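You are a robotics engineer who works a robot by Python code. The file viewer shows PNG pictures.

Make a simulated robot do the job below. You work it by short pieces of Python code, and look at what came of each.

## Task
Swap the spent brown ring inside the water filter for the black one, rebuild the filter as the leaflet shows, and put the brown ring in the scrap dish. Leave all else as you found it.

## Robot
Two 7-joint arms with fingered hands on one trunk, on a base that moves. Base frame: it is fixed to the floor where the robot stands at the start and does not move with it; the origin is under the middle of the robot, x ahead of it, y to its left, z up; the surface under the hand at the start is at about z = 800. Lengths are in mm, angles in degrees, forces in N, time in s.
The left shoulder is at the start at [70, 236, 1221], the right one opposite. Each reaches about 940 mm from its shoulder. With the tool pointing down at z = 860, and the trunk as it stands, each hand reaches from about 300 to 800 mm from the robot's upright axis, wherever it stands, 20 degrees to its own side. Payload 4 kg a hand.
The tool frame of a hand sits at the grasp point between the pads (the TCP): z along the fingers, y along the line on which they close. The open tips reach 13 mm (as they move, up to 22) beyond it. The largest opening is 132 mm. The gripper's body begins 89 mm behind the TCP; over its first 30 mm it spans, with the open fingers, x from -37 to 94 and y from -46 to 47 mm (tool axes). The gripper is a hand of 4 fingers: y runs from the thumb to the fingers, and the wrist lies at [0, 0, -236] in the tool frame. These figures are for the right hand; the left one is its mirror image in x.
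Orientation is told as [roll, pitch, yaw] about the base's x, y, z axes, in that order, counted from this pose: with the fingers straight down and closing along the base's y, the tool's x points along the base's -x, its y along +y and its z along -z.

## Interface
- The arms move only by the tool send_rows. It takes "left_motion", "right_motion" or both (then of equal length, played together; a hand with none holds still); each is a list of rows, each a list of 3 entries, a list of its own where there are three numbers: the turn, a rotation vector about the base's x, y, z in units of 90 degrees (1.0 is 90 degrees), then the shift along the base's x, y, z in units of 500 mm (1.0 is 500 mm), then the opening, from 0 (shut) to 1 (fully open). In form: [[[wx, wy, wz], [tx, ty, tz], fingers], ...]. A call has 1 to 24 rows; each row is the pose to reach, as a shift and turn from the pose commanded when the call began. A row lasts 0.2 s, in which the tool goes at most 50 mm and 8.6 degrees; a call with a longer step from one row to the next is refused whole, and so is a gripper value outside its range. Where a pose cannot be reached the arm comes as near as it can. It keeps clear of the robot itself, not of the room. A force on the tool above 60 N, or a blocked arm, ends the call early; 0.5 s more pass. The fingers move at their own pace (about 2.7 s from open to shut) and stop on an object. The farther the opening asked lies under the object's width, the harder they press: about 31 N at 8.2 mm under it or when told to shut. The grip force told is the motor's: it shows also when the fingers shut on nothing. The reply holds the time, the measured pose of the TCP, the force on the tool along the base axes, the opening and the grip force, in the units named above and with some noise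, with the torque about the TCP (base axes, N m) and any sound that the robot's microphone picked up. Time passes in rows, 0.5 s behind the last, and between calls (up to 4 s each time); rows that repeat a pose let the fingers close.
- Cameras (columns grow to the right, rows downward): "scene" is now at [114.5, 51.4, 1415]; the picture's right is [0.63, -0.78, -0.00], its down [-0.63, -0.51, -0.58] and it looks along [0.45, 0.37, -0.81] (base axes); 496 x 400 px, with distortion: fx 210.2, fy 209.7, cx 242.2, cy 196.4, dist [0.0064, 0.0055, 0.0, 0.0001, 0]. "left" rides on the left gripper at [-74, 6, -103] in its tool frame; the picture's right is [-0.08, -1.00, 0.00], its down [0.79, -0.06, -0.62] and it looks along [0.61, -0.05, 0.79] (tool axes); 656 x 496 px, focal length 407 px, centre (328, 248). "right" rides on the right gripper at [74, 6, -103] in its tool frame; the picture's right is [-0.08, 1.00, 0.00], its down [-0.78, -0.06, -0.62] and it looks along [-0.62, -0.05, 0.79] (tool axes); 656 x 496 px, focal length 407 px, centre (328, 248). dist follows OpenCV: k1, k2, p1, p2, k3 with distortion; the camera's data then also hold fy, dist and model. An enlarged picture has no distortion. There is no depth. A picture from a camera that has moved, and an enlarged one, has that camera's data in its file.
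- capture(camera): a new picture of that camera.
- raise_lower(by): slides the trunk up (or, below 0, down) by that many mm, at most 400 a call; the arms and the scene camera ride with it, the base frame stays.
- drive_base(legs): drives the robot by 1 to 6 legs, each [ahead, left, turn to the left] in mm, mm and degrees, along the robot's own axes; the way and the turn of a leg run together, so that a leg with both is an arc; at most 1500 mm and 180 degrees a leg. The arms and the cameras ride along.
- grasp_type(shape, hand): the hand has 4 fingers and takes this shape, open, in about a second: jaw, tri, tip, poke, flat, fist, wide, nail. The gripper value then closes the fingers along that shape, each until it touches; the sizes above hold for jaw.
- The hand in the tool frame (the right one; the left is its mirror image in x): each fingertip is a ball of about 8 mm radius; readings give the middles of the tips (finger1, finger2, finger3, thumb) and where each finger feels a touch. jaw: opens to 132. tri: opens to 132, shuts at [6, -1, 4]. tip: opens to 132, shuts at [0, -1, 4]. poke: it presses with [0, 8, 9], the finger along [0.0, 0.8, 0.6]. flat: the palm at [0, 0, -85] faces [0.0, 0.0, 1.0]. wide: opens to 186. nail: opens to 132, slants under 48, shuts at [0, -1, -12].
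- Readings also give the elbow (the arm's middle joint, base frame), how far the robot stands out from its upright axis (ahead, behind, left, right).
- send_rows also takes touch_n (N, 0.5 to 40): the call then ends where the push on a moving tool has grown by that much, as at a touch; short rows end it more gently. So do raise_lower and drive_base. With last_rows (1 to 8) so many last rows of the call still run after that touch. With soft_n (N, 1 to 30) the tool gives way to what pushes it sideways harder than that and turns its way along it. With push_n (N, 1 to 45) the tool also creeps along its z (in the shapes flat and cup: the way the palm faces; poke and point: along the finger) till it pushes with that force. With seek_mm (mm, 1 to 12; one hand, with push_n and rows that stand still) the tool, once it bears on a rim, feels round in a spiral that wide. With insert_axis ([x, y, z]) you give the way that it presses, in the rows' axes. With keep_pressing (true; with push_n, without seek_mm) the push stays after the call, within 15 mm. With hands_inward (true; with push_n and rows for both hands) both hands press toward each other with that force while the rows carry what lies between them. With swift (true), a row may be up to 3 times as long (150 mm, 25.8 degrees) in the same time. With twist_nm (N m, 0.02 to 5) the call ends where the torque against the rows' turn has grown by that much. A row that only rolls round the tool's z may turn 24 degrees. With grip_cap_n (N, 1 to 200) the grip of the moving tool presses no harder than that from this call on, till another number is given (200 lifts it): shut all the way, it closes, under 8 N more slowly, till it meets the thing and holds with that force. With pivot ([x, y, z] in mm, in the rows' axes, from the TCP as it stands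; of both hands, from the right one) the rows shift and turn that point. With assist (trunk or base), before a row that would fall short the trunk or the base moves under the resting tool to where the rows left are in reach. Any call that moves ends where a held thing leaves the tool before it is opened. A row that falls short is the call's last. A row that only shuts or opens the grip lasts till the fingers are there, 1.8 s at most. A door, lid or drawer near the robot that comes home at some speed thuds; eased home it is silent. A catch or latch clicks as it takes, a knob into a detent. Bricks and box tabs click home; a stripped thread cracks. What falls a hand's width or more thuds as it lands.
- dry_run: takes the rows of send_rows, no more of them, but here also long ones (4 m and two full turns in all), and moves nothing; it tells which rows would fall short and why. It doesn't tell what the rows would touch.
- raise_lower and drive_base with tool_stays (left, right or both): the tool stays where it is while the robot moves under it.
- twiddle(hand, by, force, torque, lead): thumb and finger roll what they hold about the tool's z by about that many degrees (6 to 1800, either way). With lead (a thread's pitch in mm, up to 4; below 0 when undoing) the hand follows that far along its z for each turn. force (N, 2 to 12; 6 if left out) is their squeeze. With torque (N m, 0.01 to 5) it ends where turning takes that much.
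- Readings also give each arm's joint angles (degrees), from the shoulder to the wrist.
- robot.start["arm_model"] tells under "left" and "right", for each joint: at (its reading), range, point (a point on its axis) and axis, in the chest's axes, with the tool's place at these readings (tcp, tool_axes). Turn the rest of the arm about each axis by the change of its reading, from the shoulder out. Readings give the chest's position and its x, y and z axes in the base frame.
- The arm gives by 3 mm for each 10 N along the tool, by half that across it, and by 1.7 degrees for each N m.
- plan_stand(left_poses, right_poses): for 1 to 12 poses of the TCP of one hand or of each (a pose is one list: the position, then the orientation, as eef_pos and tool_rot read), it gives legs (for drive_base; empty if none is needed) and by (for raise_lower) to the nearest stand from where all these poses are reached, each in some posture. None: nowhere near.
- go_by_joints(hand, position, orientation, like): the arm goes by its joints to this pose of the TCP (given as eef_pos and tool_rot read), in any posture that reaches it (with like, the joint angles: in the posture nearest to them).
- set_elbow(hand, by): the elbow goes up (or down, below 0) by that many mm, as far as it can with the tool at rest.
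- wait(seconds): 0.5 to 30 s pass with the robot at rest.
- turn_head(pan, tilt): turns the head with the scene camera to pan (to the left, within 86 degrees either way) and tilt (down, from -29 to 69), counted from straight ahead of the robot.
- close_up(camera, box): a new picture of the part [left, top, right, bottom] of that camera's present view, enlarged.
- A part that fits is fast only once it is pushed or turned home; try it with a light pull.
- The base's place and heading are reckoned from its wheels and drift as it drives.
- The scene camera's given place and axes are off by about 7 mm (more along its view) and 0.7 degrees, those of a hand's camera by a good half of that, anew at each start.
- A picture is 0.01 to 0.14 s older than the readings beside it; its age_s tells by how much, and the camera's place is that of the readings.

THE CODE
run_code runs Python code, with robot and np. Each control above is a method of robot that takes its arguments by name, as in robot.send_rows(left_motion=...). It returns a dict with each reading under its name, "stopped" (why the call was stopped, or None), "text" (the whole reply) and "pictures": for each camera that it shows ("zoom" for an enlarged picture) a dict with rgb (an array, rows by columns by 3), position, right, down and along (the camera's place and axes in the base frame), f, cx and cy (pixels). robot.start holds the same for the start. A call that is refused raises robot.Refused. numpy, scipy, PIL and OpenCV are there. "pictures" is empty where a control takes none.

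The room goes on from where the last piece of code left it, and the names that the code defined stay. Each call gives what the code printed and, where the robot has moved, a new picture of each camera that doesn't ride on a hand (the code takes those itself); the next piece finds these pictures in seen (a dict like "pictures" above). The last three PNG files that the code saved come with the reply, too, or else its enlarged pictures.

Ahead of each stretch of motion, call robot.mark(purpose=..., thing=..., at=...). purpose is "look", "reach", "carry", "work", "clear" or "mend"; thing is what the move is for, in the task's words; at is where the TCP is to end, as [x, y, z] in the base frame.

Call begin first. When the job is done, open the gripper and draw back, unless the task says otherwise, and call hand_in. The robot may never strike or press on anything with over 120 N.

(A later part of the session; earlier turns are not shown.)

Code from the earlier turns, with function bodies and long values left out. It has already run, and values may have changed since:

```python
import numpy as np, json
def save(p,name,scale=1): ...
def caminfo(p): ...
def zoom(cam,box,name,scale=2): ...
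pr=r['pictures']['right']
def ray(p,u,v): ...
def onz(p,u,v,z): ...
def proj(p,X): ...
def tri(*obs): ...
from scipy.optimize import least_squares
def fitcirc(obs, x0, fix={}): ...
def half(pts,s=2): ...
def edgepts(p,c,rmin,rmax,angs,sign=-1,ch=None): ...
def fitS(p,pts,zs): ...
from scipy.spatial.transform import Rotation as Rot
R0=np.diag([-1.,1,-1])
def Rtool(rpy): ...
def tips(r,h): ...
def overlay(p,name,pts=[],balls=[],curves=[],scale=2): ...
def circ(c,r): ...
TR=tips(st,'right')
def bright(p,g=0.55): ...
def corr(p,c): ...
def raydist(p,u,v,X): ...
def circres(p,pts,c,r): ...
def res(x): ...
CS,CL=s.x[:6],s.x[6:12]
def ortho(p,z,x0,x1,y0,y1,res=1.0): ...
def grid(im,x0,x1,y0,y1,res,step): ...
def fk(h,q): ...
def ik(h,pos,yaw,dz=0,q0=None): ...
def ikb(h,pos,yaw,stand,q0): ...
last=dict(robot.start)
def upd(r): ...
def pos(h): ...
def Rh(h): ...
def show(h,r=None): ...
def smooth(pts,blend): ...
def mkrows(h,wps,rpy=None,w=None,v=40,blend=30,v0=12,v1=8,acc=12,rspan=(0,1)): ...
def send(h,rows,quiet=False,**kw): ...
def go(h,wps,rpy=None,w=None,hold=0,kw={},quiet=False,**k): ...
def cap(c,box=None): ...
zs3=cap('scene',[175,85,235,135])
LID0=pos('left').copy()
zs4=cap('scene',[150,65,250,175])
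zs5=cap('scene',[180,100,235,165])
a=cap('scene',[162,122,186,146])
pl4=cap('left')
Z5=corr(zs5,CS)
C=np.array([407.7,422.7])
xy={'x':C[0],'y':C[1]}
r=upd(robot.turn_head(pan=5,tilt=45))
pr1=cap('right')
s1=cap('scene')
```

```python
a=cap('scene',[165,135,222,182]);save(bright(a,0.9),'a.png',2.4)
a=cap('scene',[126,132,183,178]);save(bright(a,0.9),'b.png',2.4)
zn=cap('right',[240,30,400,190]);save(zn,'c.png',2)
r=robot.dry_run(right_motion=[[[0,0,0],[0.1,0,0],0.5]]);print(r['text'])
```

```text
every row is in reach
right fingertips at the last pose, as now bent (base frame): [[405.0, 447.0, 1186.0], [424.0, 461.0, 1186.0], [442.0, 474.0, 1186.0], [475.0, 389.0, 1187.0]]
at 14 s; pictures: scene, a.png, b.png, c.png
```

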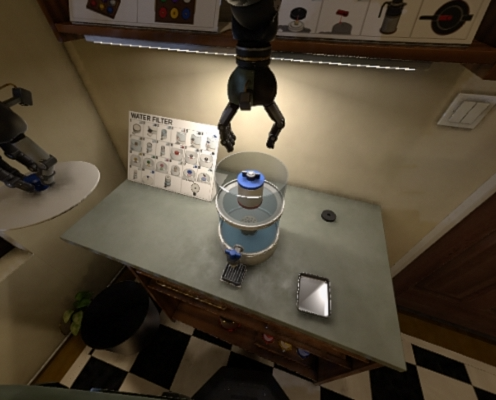

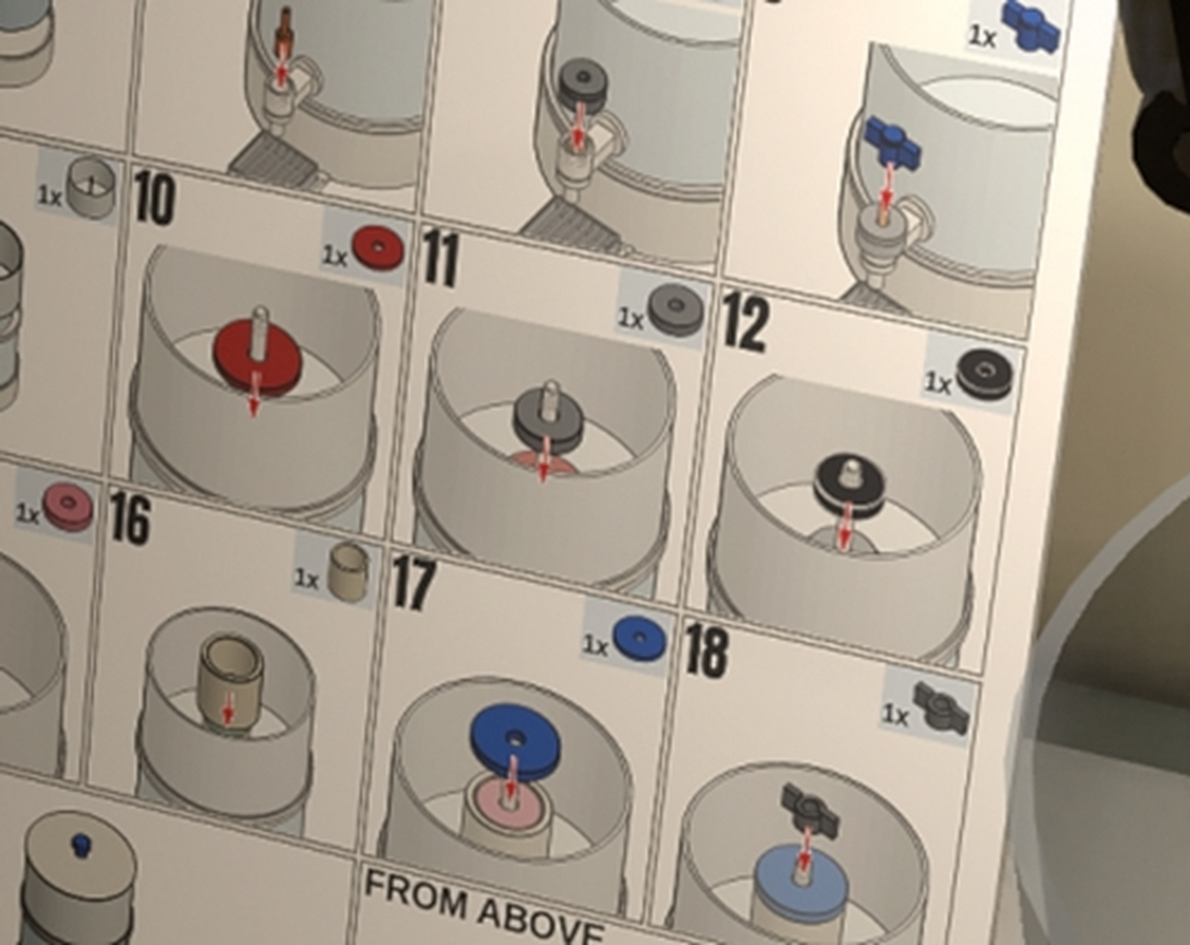

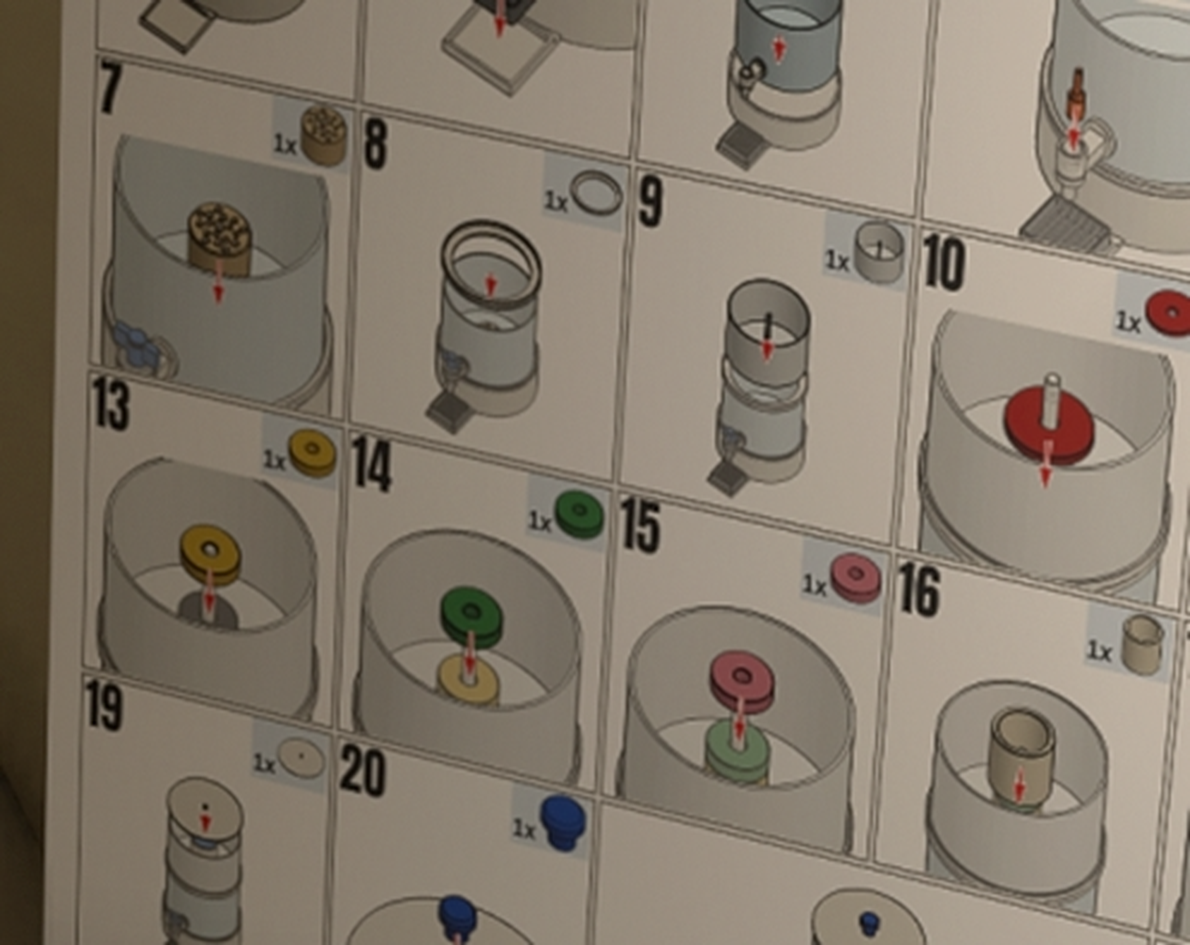

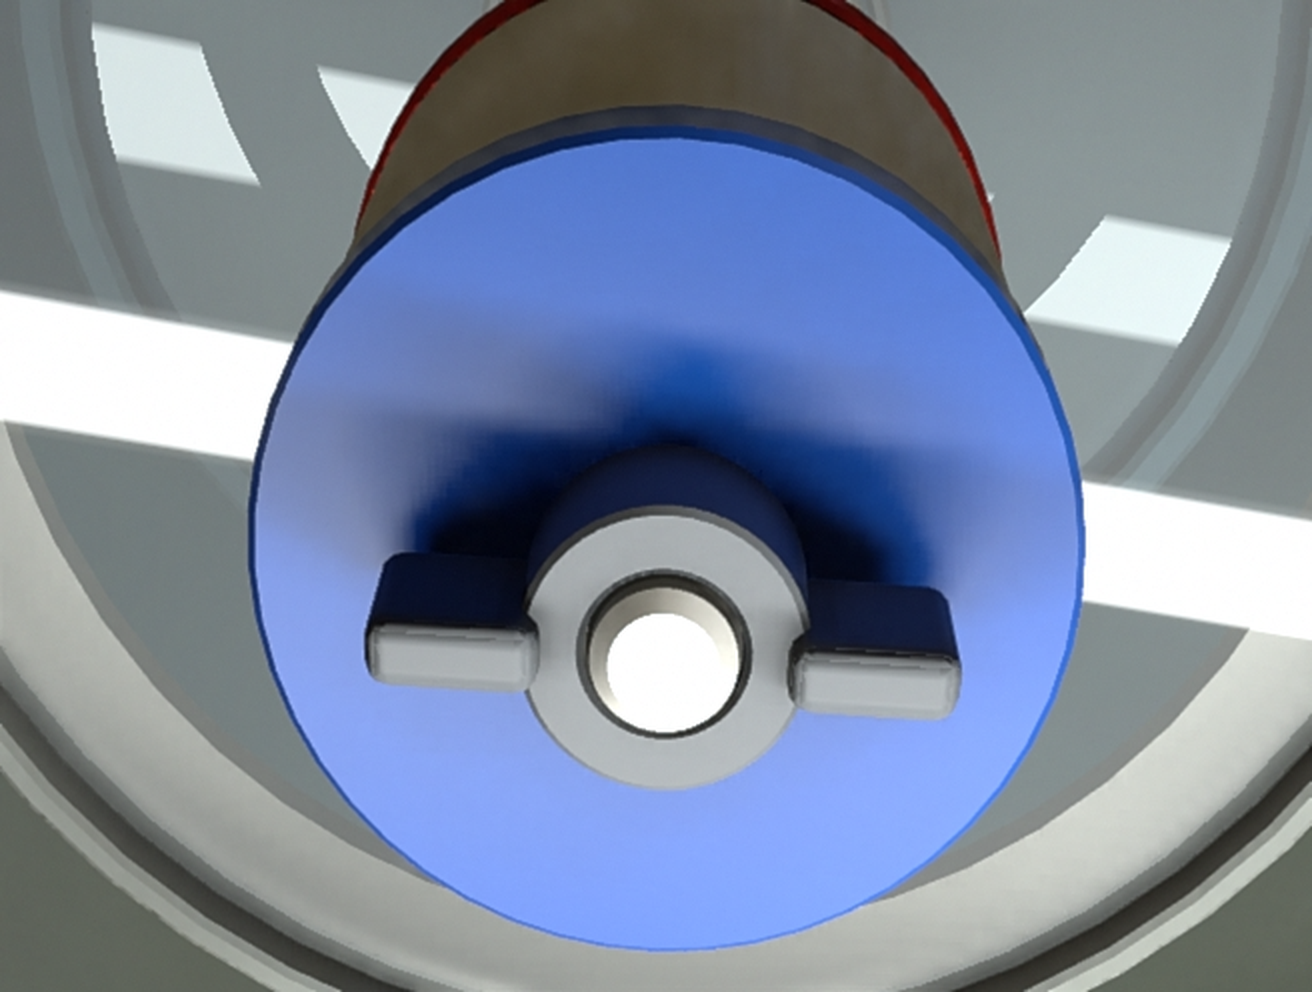

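```python
TR1=tips(last,'right');stR1=dict(last)
zs6=cap('scene',[228,158,274,196]);save(bright(zs6,0.8),'a.png',2.4)
zs7=cap('scene',[205,105,300,215]);overlay(bright(corr(zs7,CS)),'b.png',balls=[(t,8) for t in TR1],curves=[circ([*C,1103.2],94.5),circ([*C,1080.5],36)],scale=2.4)
overlay(bright(pr1,0.6),'c.png',balls=[(t,8) for t in TR1],curves=[circ([*C,1103.2],94.5),circ([*C,1080.5],36)])
```

```text
at 14 s; pictures: a.png, b.png, c.png
```

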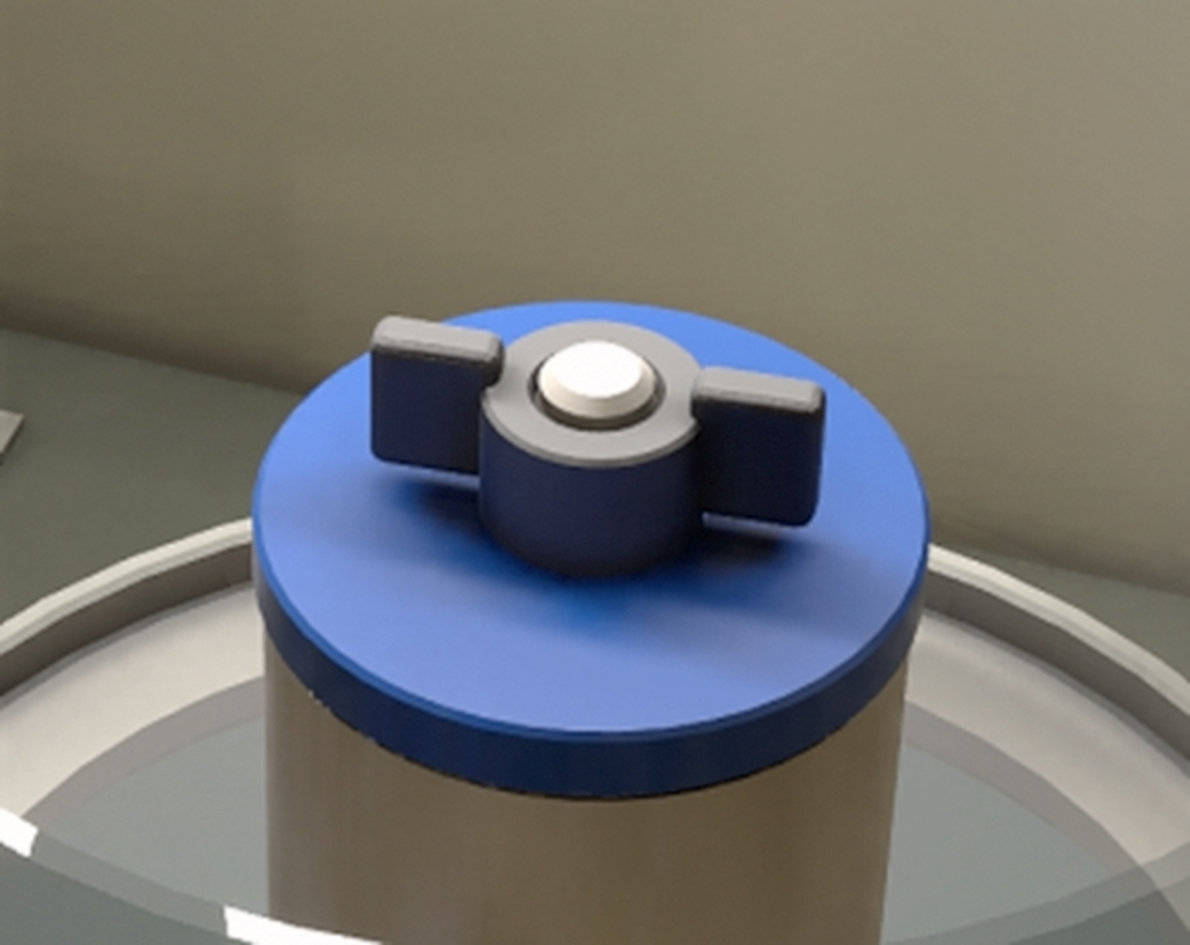

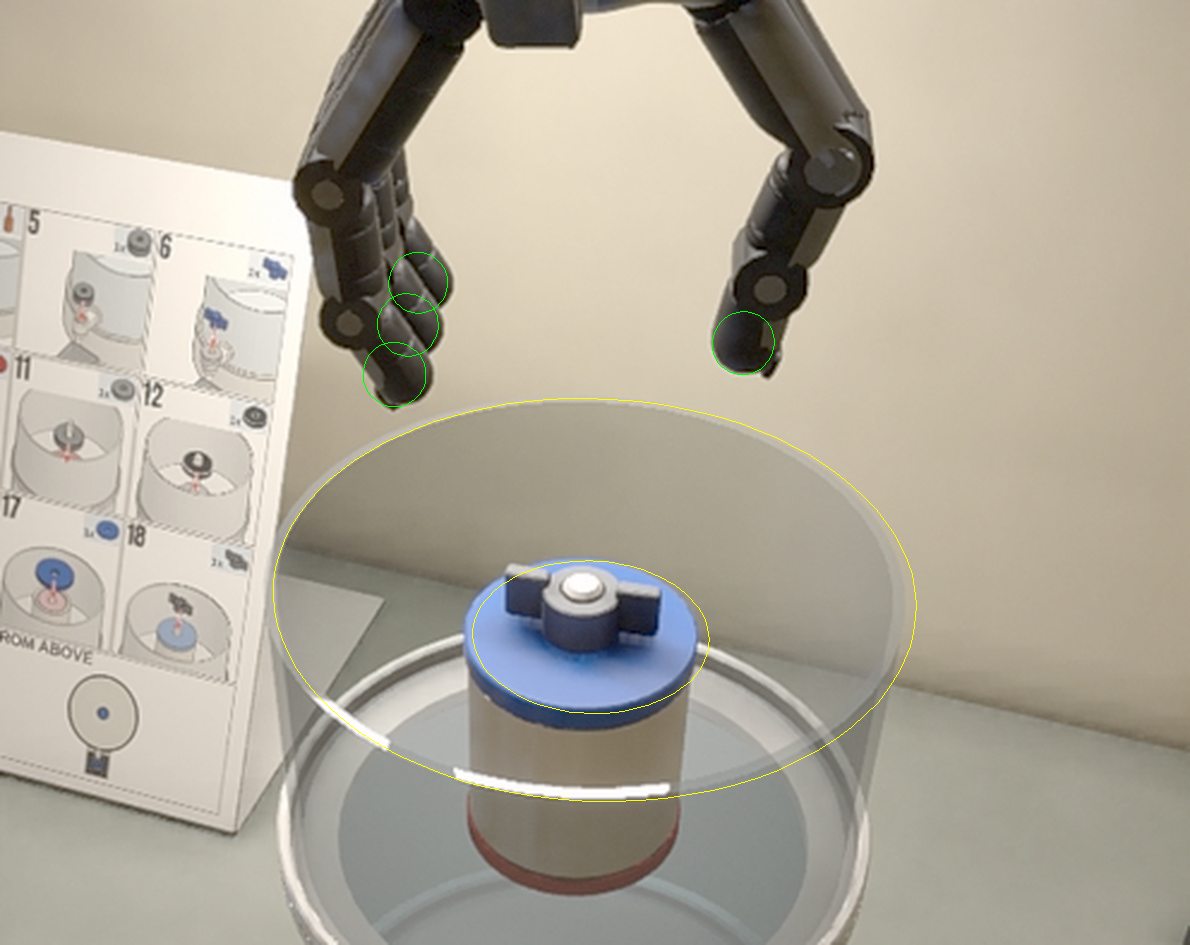

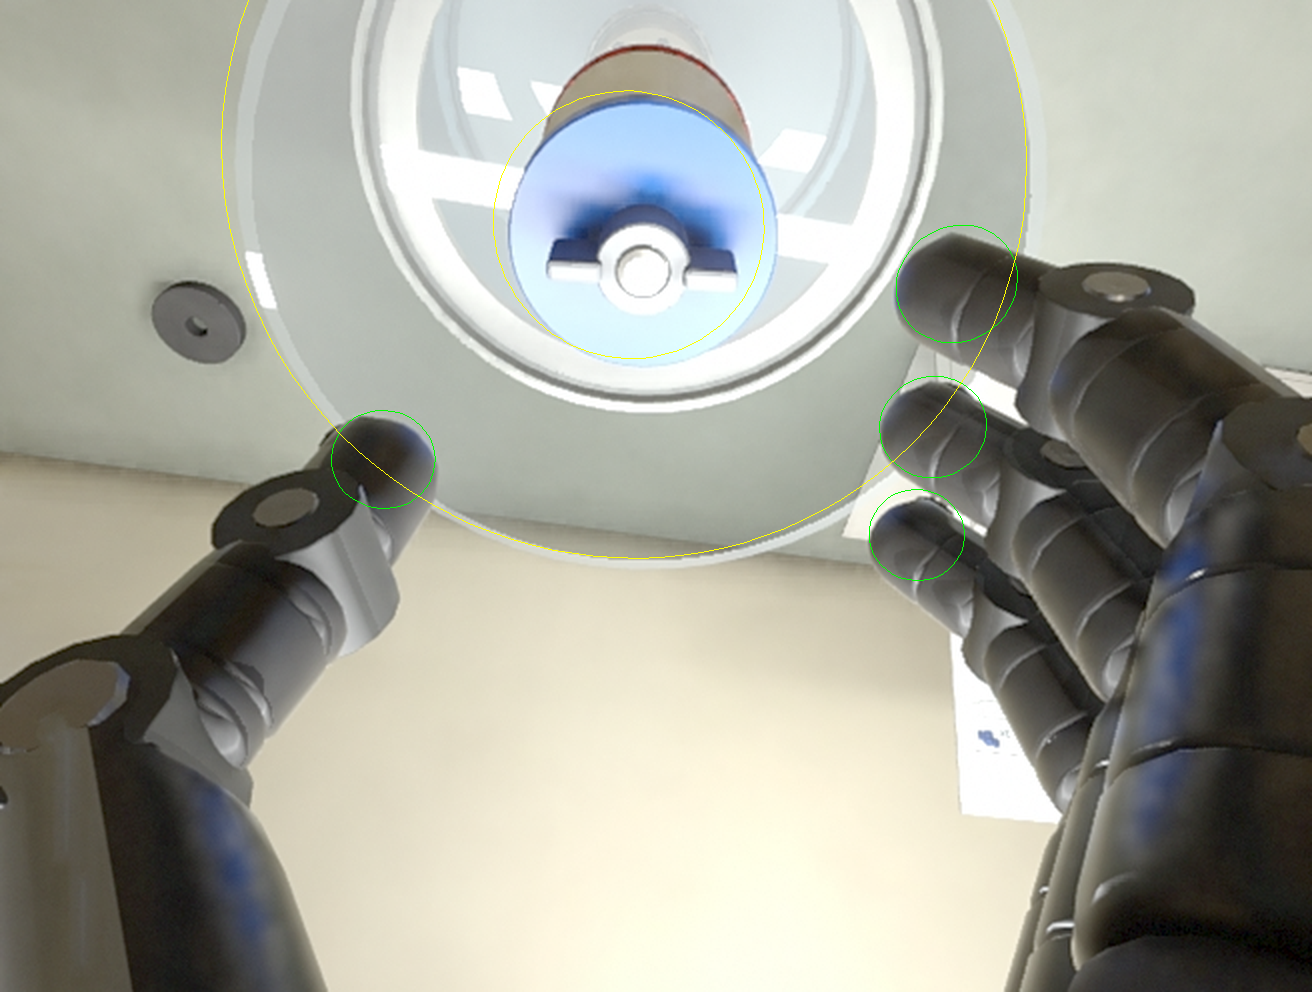

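```python
h24=lambda p:half(p,2.4)
TR0=TR
tipR=[(0,half([(896,285),(905,315),(930,338),(912,253)])),(1,half([(881,432),(890,456),(912,473),(893,403)])),(2,half([(870,540),(878,565),(897,580),(882,514)]))]
thR=half([(437,470),(425,437),(400,421),(432,497)])
blueR=half([(255,530),(667,138),(1078,530),(667,950),(380,250),(960,255),(365,805),(965,815)])
blueS=h24([(260,505),(590,301),(925,520),(600,730),(380,675),(820,675),(800,365),(330,385)])
rimR=half([(236,160),(640,569),(1046,160),(290,375),(480,537),(800,540),(985,0),(268,0)])
rimS=h24([(262,590),(590,398),(910,605),(620,801),(400,755),(800,750),(380,445),(800,455)])
def res(x):
    cr,cs=x[:6],x[6:12];cx,cy,zb_,rb,zr_,rr=x[12:18];o=[]
    P=corr(pr1,cr)
    for i,pts in tipR: o+=[(raydist(P,u,v,TR1[i])-7.9)/0.5 for u,v in pts]
    o+=[(raydist(P,u,v,TR1[3])-8.3)/0.8 for u,v in thR]
    o+=list(circres(corr(zn,cr),blueR,[cx,cy,zb_],rb)/0.25)+list(circres(corr(zs6,cs),blueS,[cx,cy,zb_],rb)/0.3)
    o+=list(circres(P,rimR,[cx,cy,zr_],rr)/0.6)+list(circres(corr(zs7,cs),rimS,[cx,cy,zr_],rr)/0.8)
    Z=corr(zs7,cs)
    for X,uv in [(TR1[0],(400,374)),(TR1[3],(745,342))]: o+=list((proj(Z,X)[0]-h24([uv])[0])/1.5)
    o+=list(cr[:3]/[3,3,5])+list(cr[3:]/0.4)+list((cs-CS)/[1.5,1.5,2,.2,.2,.3])+[(zb_-1080.5)/1.5,(zr_-1103)/1.5]
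    return np.array(o)
s=least_squares(res,np.r_[np.zeros(6),CS,407,425,1080,36,1103,94]);np.set_printoptions(suppress=True);print(s.x.round(2));print(s.fun.round(1))
CR,CS=s.x[:6],s.x[6:12];C=s.x[12:14];xy={'x':C[0],'y':C[1]}
ZN,Z6=corr(zn,CR),corr(zs6,CS)
T=lambda a,b:tri((ZN,*half([a])[0]),(Z6,*h24([b])[0]))
print('rod top',T((668,668),(597,372)))
wa=T((378,655),(818,388));wb=T((952,688),(380,332));print('wing ends',wa,wb,'dir',np.degrees(np.arctan2(*(wb[0]-wa[0])[1::-1])))
print('hub top',fitcirc([(ZN,half([(665,506),(668,790),(560,555),(775,560),(560,738),(775,742)])),(Z6,h24([(590,465),(510,440),(670,447),(600,321)]))],[*C,1095,12]))
print('hub bottom',fitcirc([(Z6,h24([(590,577),(500,545),(680,550),(540,568),(640,570)]))],[*C,1080,12],xy))
print('wing top z',[onz(Z6,*h24([q])[0],1098).round(1) for q in [(372,350),(825,405)]])
S1=corr(s1,CS)
for n,uv in dict(ring=(657,430),dish=(628,589),cRB=(762,410),cRF=(812,740),cLF=(121,474),cLB=(252,360),leafR=(425,402),leafL=(255,360)).items(): 
    X=onz(S1,*half([uv])[0],812 if n=='ring' else 801);print(n,X.round(0),(X[:2]@[[.934,-.358],[.358,.934]]).round(0))
print('ring',tri((corr(pr1,CR),*half([(198,324)])[0]),(corr(pr,CR),*(np.array([490.5,182.3])))))
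for n,uv in dict(shelfL=(112,50),shelfL2=(112,65),shelfR=(985,118),ledL=(170,75),ledR=(830,138),wallL=(130,82)).items():
    o,d=ray(S1,*half([uv])[0]);n_=np.array([.934,.358,0])
    print(n,[(s_,(o+d*(s_-o@n_)/(d@n_)).round(0).tolist()) for s_ in (620,700,780,855)])
```

```text
[  -0.15    0.68    1.98    0.79    0.05    0.38    2.33   -2.44   -8.56
    0.52   -0.28   -0.35  405.72  426.59 1081.03   34.93 1103.68   94.43]
[ 0.8 -0.1 -0.3 -0.   0.6 -0.2 -1.1 -0.1  1.   0.7 -0.2 -0.   0.6  0.4
 -0.1  1.2  0.2  0.2  1.4  1.7 -0.1  2.2 -2.4 -1.2  0.3  2.5  1.  -0.4
 -0.9 -0.5 -3.5 -0.9  0.  -0.3  0.2  3.   1.5  0.9 -6.   0.5  1.   0.2
  1.7  1.6 -1.  -0.3 -2.6 -0.3  0.   0.7  0.8  1.  -0.   0.2  0.4  2.
  0.1  0.9 -0.4  0.5 -0.6  0.6 -0.4 -0.1  0.4  0.5]
rod top (array([ 406.11903898,  427.09471583, 1098.80218827]), [0.2, 0.2])
wing ends (array([ 416.13501539,  406.3447876 , 1101.60198203]), [0.33, 0.33]) (array([ 395.3183592 ,  447.32750605, 1099.89592372]), [0.07, 0.07]) dir 116.92771929598635
hub top (array([ 405.8,  427. , 1096.4,   11.7]), 0.19)
hub bottom (array([ 405.7,  426.6, 1081.6,   11.8]), 0.03)
wing top z [array([ 394.4,  447.5, 1098. ]), array([ 418.4,  406.5, 1098. ])]
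ring [689. 261. 812.] [737.  -3.]
dish [386. 160. 801.] [418.  12.]
cRB [894. 125. 801.] [ 880. -204.]
cRF [373. -79. 801.] [ 321. -207.]
cLF [-30. 936. 801.] [307. 885.]
cLB [ 277. 1063.  801.] [640. 894.]
leafR [450. 662. 801.] [657. 457.]
leafL [ 282. 1058.  801.] [642. 887.]
ring (array([686.86316604, 254.60868691, 808.68445885]), [2.27, 2.27])
shelfL [(620, [283.0, 993.0, 1361.0]), (700, [318.0, 1127.0, 1349.0]), (780, [352.0, 1260.0, 1337.0]), (855, [384.0, 1386.0, 1325.0])]
shelfL2 [(620, [278.0, 1006.0, 1345.0]), (700, [312.0, 1142.0, 1330.0]), (780, [345.0, 1278.0, 1316.0]), (855, [377.0, 1405.0, 1302.0])]
shelfR [(620, [615.0, 128.0, 1354.0]), (700, [702.0, 123.0, 1341.0]), (780, [790.0, 117.0, 1327.0]), (855, [872.0, 112.0, 1315.0])]
ledL [(620, [313.0, 916.0, 1341.0]), (700, [352.0, 1037.0, 1325.0]), (780, [391.0, 1159.0, 1310.0]), (855, [428.0, 1273.0, 1296.0])]
ledR [(620, [582.0, 214.0, 1335.0]), (700, [664.0, 222.0, 1319.0]), (780, [747.0, 231.0, 1302.0]), (855, [824.0, 238.0, 1287.0])]
wallL [(620, [285.0, 989.0, 1328.0]), (700, [319.0, 1123.0, 1311.0]), (780, [354.0, 1256.0, 1294.0]), (855, [386.0, 1381.0, 1277.0])]
at 14 s; pictures: none, as the robot has not moved
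```

```python
def ST(s,t): return np.array([s*.934-t*.358,s*.358+t*.934])
pl5=corr(cap('left'),CL);save(bright(pl5,0.7),'a.png',2)
zl5=corr(cap('scene',[0,120,130,260]),CS);save(bright(zl5,0.7),'b.png',2)
show('left')
stand=(-37.2,77.7,36.0,0)
for P,yw in [((*ST(470,540),835),36),((*ST(470,540),1175),36),((*ST(470,600),835),36),((406,427,1175),36),((406,427,1130),36),((406,427,1175),60)]:
    print(np.round(P),'now',*ikb('left',P,yw,stand,None),'| normal',*ikb('left',P,yw,stand,[100,30,-90,100,-60,30,-120]))
```

```text
t 14.3 stop None | left [48.2, 658.2, 1175.7] [0.1, 0.0, 35.8] F [0.1, 0.4, -0.1] T [-0.01, -0.01, -0.03] w 13.9 g 17.7
   tips [[-23.7, -2.4, 1.0], [0.2, 27.2, 6.1], [23.4, -3.0, 1.2], [0.1, -18.7, 2.9]] q [0.1, 141.9, 8.3, 111.4, -71.4, 49.6, -145.8]
[246. 673. 835.] now [ -66.  147.   33.   90.  -46.   20. -125.] 2.3 [ 358.  411. 1317.] | normal [ 101.   41. -122.   85.  -66.   10. -136.] 0.0 [ 349.  446. 1255.]
[ 246.  673. 1175.] now [ -37.  147.   46.   82.  -84.   42. -145.] 14.7 [ 274.  407. 1446.] | normal [ 145.   24. -147.   78.  -77.   53. -146.] 0.0 [ 279.  360. 1470.]
[224. 729. 835.] now [ -66.  146.   27.   83.  -43.   25. -131.] 0.0 [ 355.  417. 1314.] | normal [ 101.   44. -123.   78.  -66.   13. -145.] 0.0 [ 341.  457. 1252.]
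[ 406  427 1175] now [ -57.  147.   87.  101.  -76.   27. -104.] 89.1 [ 331.  399. 1386.] | normal [ 142.   -2. -132.   74.  -65.   61. -110.] 0.0 [ 302.  198. 1478.]
[ 406  427 1130] now [ -62.  147.   87.  102.  -76.   23. -104.] 83.8 [ 345.  399. 1362.] | normal [ 137.    1. -128.   79.  -65.   53. -106.] 0.0 [ 323.  216. 1459.]
[ 406  427 1175] now [-57. 147.  87. 101. -76.  27. -80.] 89.1 [ 331.  399. 1386.] | normal [ 142.   -2. -131.   74.  -66.   61.  -86.] 0.0 [ 302.  198. 1477.]
at 14 s; pictures: a.png, b.png
```

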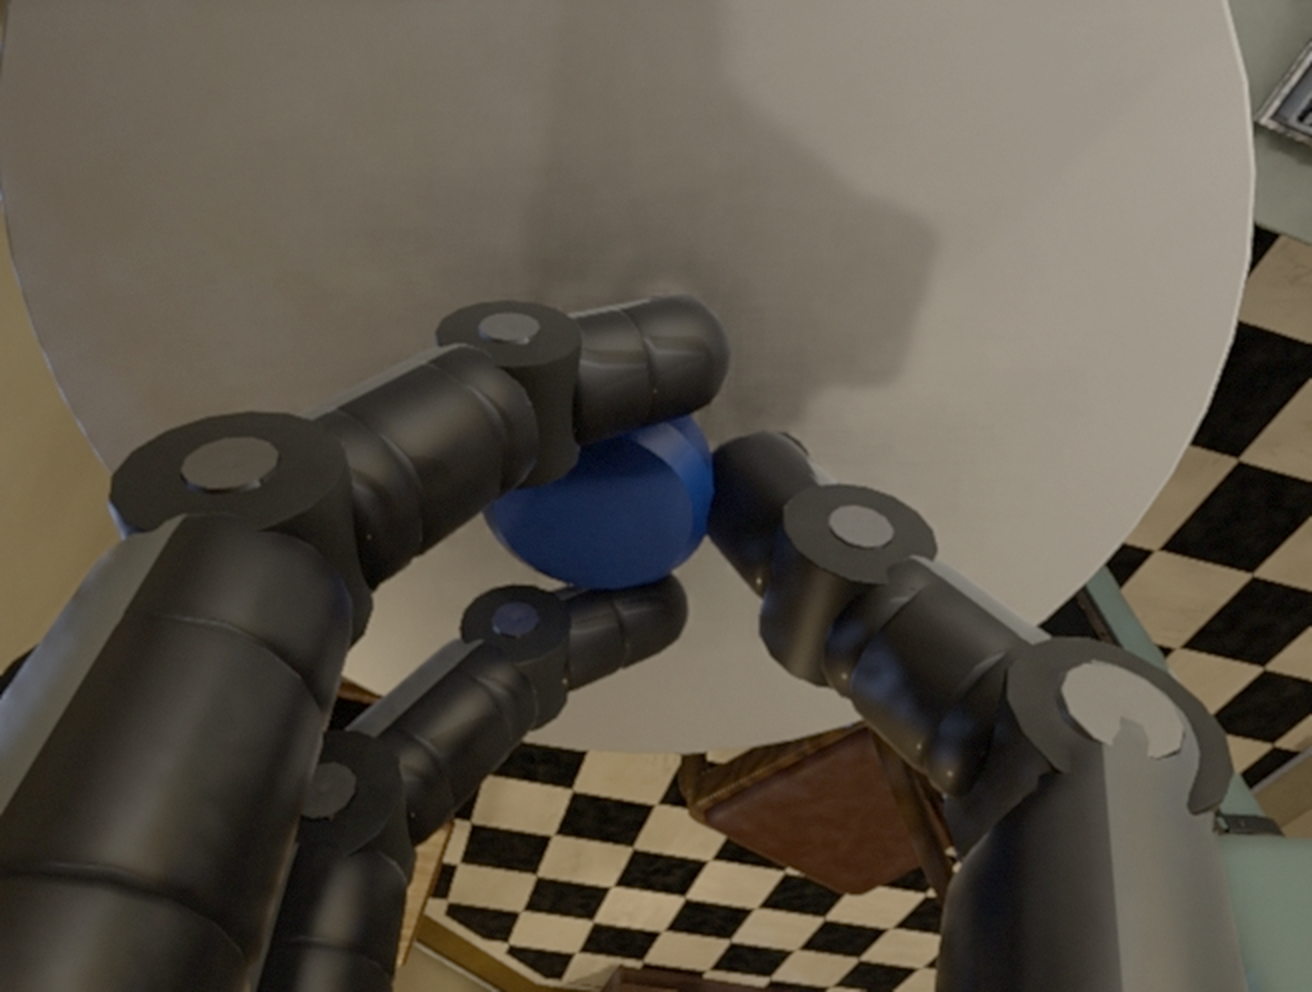

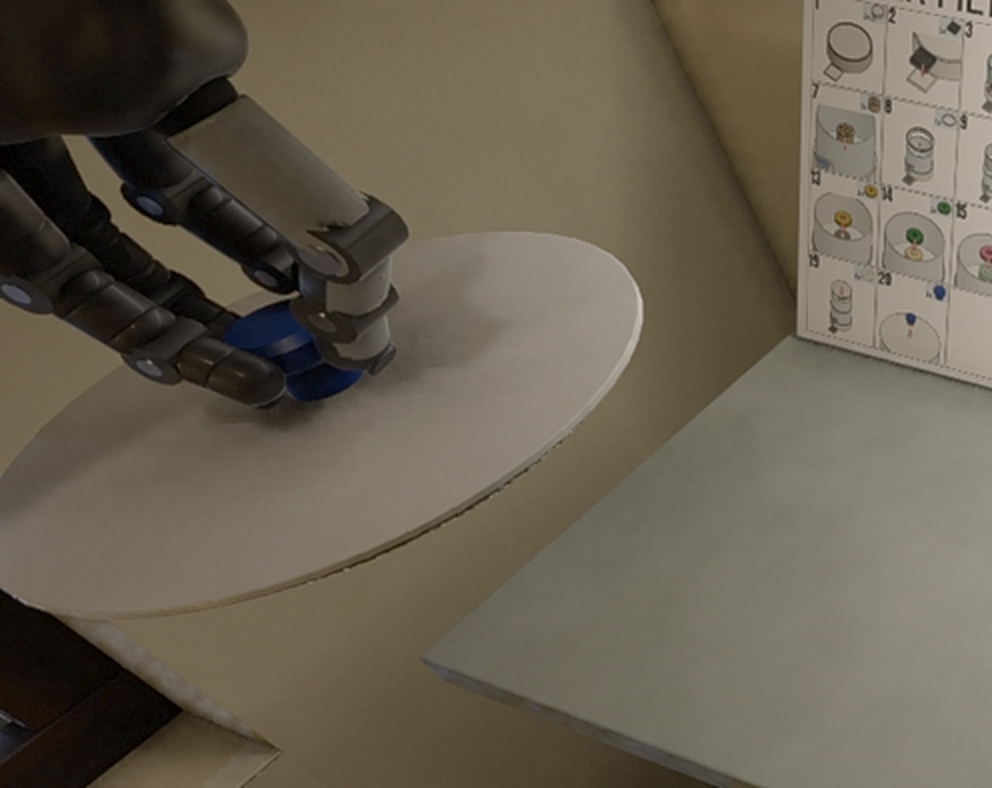

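```python
def fit3d(obs,c0,r=None,r0=97.9):
    def f(x):
        n=np.array([x[3],x[4],1.]);n/=np.linalg.norm(n);o=[];rr=r if r else x[5]
        for p,pts in obs:
            for u,v in pts:
                O,d=ray(p,u,v);t=((x[:3]-O)@n)/(d@n);o.append((np.linalg.norm(O+d*t-x[:3])-rr)*abs(d@n))
        return o
    s=least_squares(f,np.r_[c0,0,0] if r else np.r_[c0,0,0,r0]);n=np.array([s.x[3],s.x[4],1.]);return s.x[:3],n/np.linalg.norm(n),s
lL=half([(1228,0),(1252,170),(1230,345),(1145,520),(1045,622),(850,727),(660,752),(540,741),(380,698),(105,468),(30,320),(3,200),(10,10)])
lS=half([(520,232),(620,268),(640,310),(590,400),(450,505),(300,572),(110,613),(20,595),(40,430),(150,353),(430,240)])
c,n,s=fit3d([(pl5,lL),(zl5,lS)],pos('left')-[0,0,26],97.9);print(c,n,np.round(s.fun,1))
ct,nt=Rh('left').T@(c-pos('left')),Rh('left').T@n;print('in tool',ct,nt,np.degrees(np.arccos(n[2])))
ax=np.cross(n,[0,0,1]);Rl=Rot.from_rotvec(ax/np.linalg.norm(ax)*np.arccos(n[2])).as_matrix()@Rh('left')
rpyL=Rot.from_matrix(Rl@R0.T).as_euler('xyz',degrees=True);print(rpyL,Rl@ct)
P=ST(455,610);print(P)
rows=mkrows('left',[(150,705,1060),(*P,900),(*P,850)],rpy=rpyL,v=35,blend=80)
print(len(rows),robot.dry_run(left_motion=rows)['text'])
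```

```text
[  45.10547376  662.19924019 1148.79996531] [-0.0329667   0.05125404  0.99814138] [ 0.9  0.3  0.2  0.4  0.1  0.2 -0.9 -0.9  0.6  0.3  0.2  0.   0.  -0.6
 -1.3  0.   0.2 -0.2 -0.4  0.5  0.4  1.3 -0.5 -0.4]
in tool [ 0.17047203  5.00684881 26.90881427] [-0.00324335  0.06259642 -0.99803365] 3.493815118420691
[ 3.58887573 -0.18583041 35.79434042] [ -3.97626668   5.37010108 -26.54304426]
[206.59 732.63]
14 every row is in reach
left fingertips at the last pose, as now bent (base frame): [[226.0, 744.0, 849.0], [190.0, 755.0, 846.0], [189.0, 717.0, 849.0], [216.0, 719.0, 846.0]]
at 14 s; pictures: scene
```

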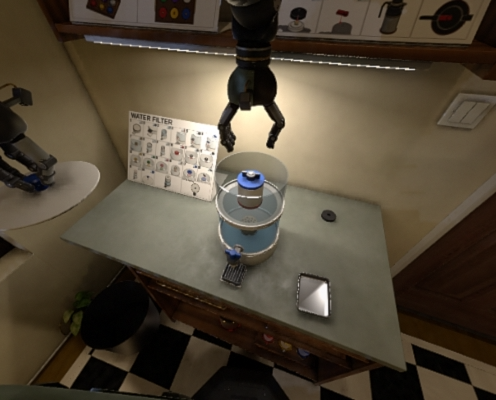

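```python
robot.mark(purpose='carry',thing='filter lid',at=[207,733,835])
r=send('left',rows)
r=go('left',[(*P,824)],v=4,v0=4,v1=4,kw=dict(touch_n=3))
a=cap('scene',[90,150,220,260]);save(bright(a,0.8),'a.png',2)
```

```text
t 17.7 stop None | left [206.8, 732.7, 849.9] [3.6, -0.3, 35.8] F [-0.5, 0.3, -1.8] T [-0.02, -0.01, -0.02] w 12.9 g 17.7
   tips [[-23.7, -2.4, 1.0], [-0.6, 26.5, 5.8], [23.0, -3.8, 1.5], [0.9, -18.5, 2.9]] q [-63.2, 143.7, 28.2, 86.9, -48.3, 20.6, -132.8]
   > left_touch: [-, [0.3, 21.8, 4.9], [17.3, 2.9, -0.6], [-0.2, -11.6, 4.5]]
   > left joints allow a turn about the tool's z of: [40.0, -300.0]
t 19.2 stop stopped in row 5 (left hand): the force on the tool changed by as much as was asked; the commanded pose now lies on the row's line, as far along as the tool got | left [206.0, 733.1, 836.4] [3.5, -0.3, 35.7] F [-0.8, -0.1, -0.4] T [-0.07, -0.04, 0.02] w 13.0 g 18.1
   tips [[-23.7, -2.4, 1.0], [0.1, 26.8, 6.4], [23.1, -4.9, 1.2], [0.9, -18.5, 2.9]] q [-64.9, 144.0, 28.1, 86.1, -46.9, 20.1, -132.6]
   > left_touch: [-, [0.0, 21.4, 5.2], [16.8, 2.7, -0.6], [-0.9, -11.5, 4.1]]
   > left joints allow a turn about the tool's z of: [40.0, -300.0]
   > stopped in row 5 (left hand): the force on the tool changed by as much as was asked; the commanded pose now lies on the row's line, as far along as the tool got
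at 19 s; pictures: scene, a.png
```

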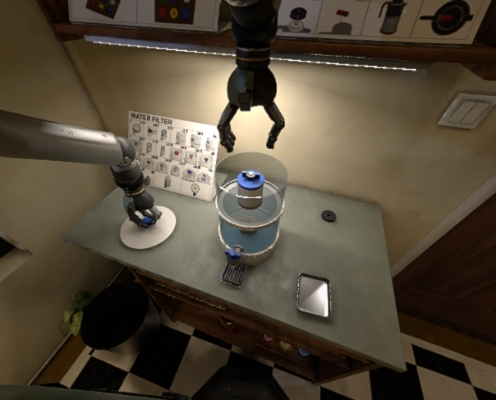

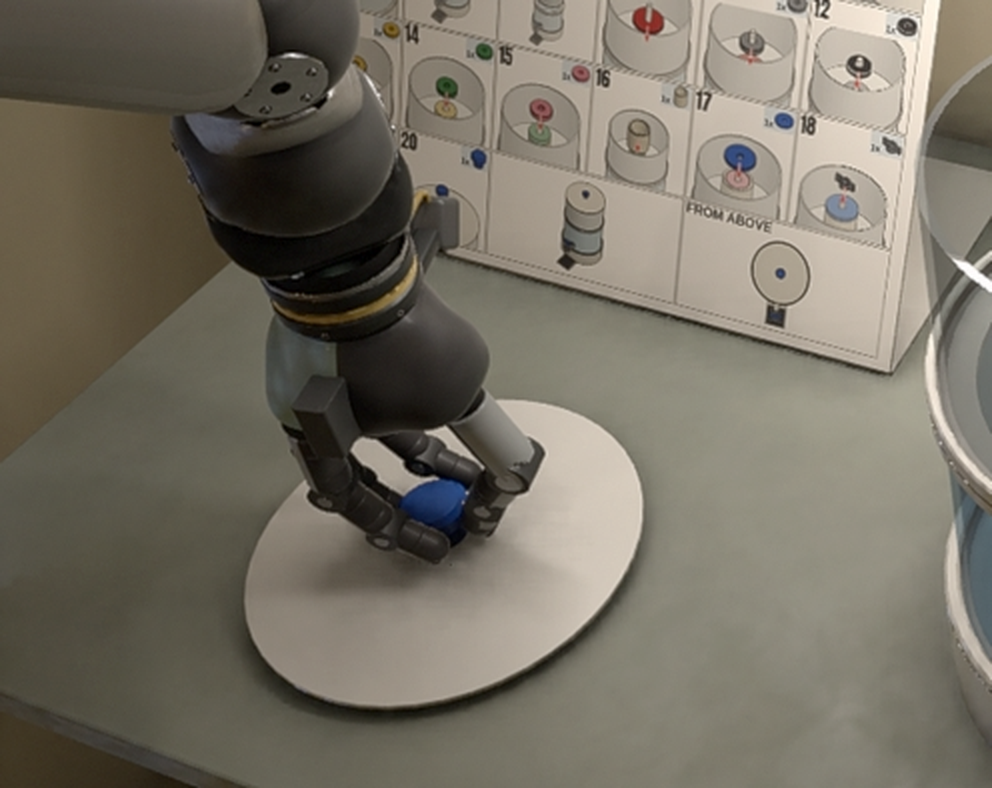

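```python
LIDT=pos('left').copy()
robot.mark(purpose='clear',thing='filter lid',at=[205,735,900])
z=[0,0,0]
rows=[[z,z,58/132]]*4+mkrows('left',[LIDT+[-3,4,64]],rpy=[0,0,36],w=58,v=25)
send('left',rows)
C=np.array([405.9,426.9])
robot.mark(purpose='reach',thing='wing nut',at=[406,427,1097])
def rpyrows_ok(h,rows):
    print(robot.dry_run(**{h+'_motion':rows})['text'].split('\n')[0])
rows=mkrows('right',[(*C,1128)],rpy=[0,0,-63],w=46,v=20);rpyrows_ok('right',rows);print(len(rows))
send('right',rows)
p=corr(cap('right'),CR);pr2=p
overlay(bright(p,0.8),'a.png',balls=[(t,8) for t in tips(last,'right')],curves=[circ([*C,1081],35),circ([*C,1096.4],11.7)])
zn2=corr(cap('right',[220,70,430,280]),CR);save(zn2,'b.png',2)
```

```text
t 23.4 stop None | left [201.3, 737.7, 900.7] [0.1, -0.1, 36.1] F [0.7, -0.7, 0.3] T [0.03, 0.0, 0.03] w 58.6 g 0.1
   tips [[-22.3, 36.6, 4.8], [0.1, 36.9, 4.8], [23.6, 37.1, 4.8], [0.4, -38.9, 4.0]] q [-56.1, 141.6, 26.5, 87.9, -49.8, 26.8, -135.0]
   > left joints allow a turn about the tool's z of: [40.0, -310.0]
every row is in reach
17
t 27.3 stop None | right [407.3, 425.9, 1128.0] [-0.3, -0.1, -63.0] F [0.8, -0.2, 0.3] T [-0.01, 0.0, 0.03] w 45.5 g 0.0
   tips [[23.4, 30.2, 4.7], [-0.4, 30.5, 4.7], [-23.2, 30.7, 4.3], [0.4, -31.9, 2.4]] q [132.0, -4.4, -120.6, 69.7, -75.0, 50.6, 168.1]
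   > right joints allow a turn about the tool's z of: [10.0, -360.0]
at 27 s; pictures: scene, a.png, b.png
```

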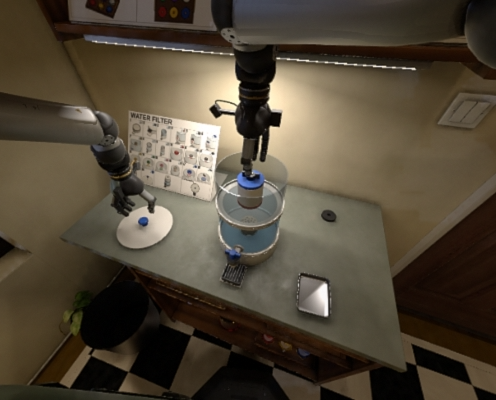

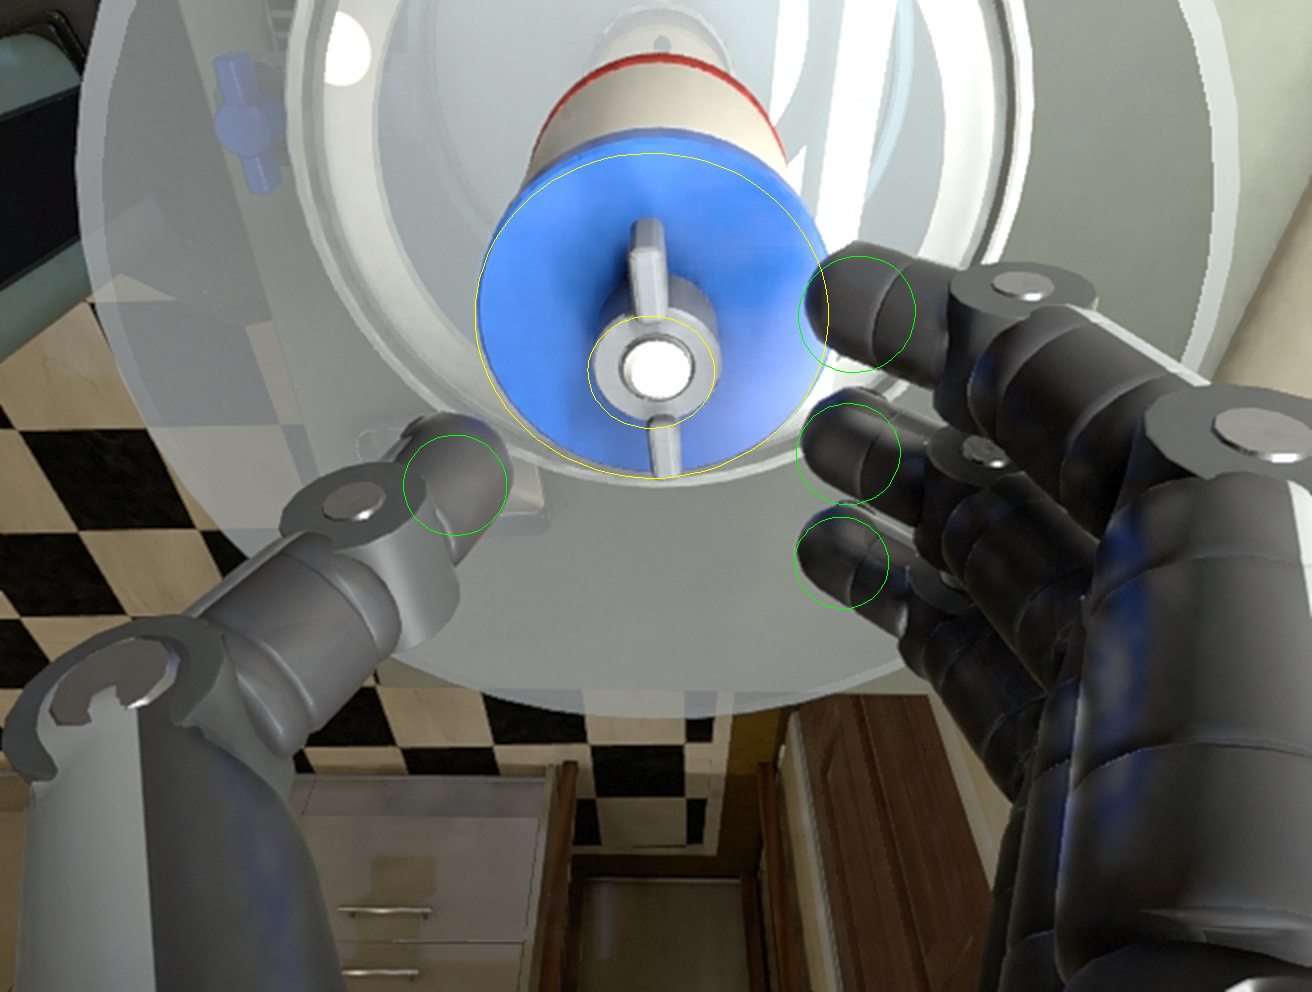

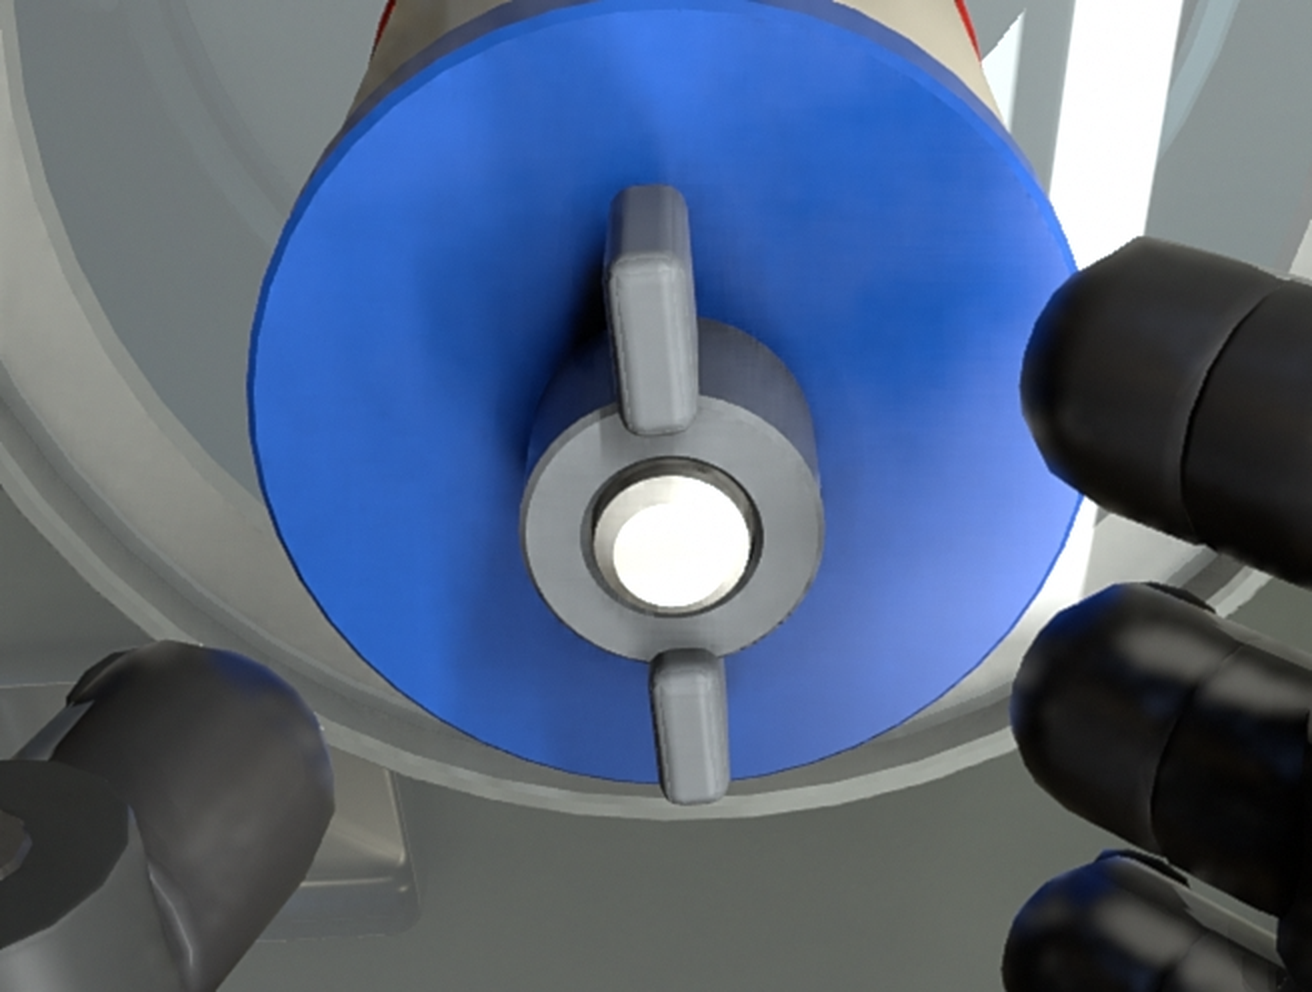

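```python
import time
t0=time.time();A=[];M=[]
for i in range(8):
    r=robot.capture(camera='right');p=r['pictures']['right']
    if i==0: print(r.keys())
    A.append(r['right_eef_pos']+r['right_tool_rot']+[r['clock']]+r['right_ft_force']) if 'right_eef_pos' in r else None
    M.append(np.r_[p['position'],p['right'],p['down'],p['along']])
print(np.array(A));print(np.array(M).round(4));print(time.time()-t0)
R_=Rh('right');m=np.mean(M,0);print(R_.T@(m[:3]-pos('right')),R_.T@m[3:6],R_.T@m[6:9],R_.T@m[9:12])
```

```text
dict_keys(['stopped', 'text', 'taken', 'pictures'])
[]
[[ 378.4     497.4    1230.7       0.9232    0.3844   -0.0067    0.3054
    -0.7228    0.62      0.2335   -0.5744   -0.7845]
 [ 378.4     497.4    1230.7       0.9232    0.3844   -0.0067    0.3054
    -0.7228    0.62      0.2335   -0.5744   -0.7845]
 [ 378.4     497.4    1230.7       0.9232    0.3844   -0.0067    0.3054
    -0.7228    0.62      0.2335   -0.5744   -0.7845]
 [ 378.4     497.4    1230.7       0.9232    0.3844   -0.0067    0.3054
    -0.7228    0.62      0.2335   -0.5744   -0.7845]
 [ 378.4     497.4    1230.7       0.9232    0.3844   -0.0067    0.3054
    -0.7228    0.62      0.2335   -0.5744   -0.7845]
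 [ 378.4     497.4    1230.7       0.9232    0.3844   -0.0067    0.3054
    -0.7228    0.62      0.2335   -0.5744   -0.7845]
 [ 378.4     497.4    1230.7       0.9232    0.3844   -0.0067    0.3054
    -0.7228    0.62      0.2335   -0.5744   -0.7845]
 [ 378.4     497.4    1230.7       0.9232    0.3844   -0.0067    0.3054
    -0.7228    0.62      0.2335   -0.5744   -0.7845]]
4.185470104217529
[  76.64792968    6.17170545 -102.86765734] [-0.07660931  0.99711328  0.00161289] [-0.78374913 -0.05926931 -0.61833119] [-0.61643078 -0.04860814  0.78584235]
at 27 s; pictures: none, as the robot has not moved
```

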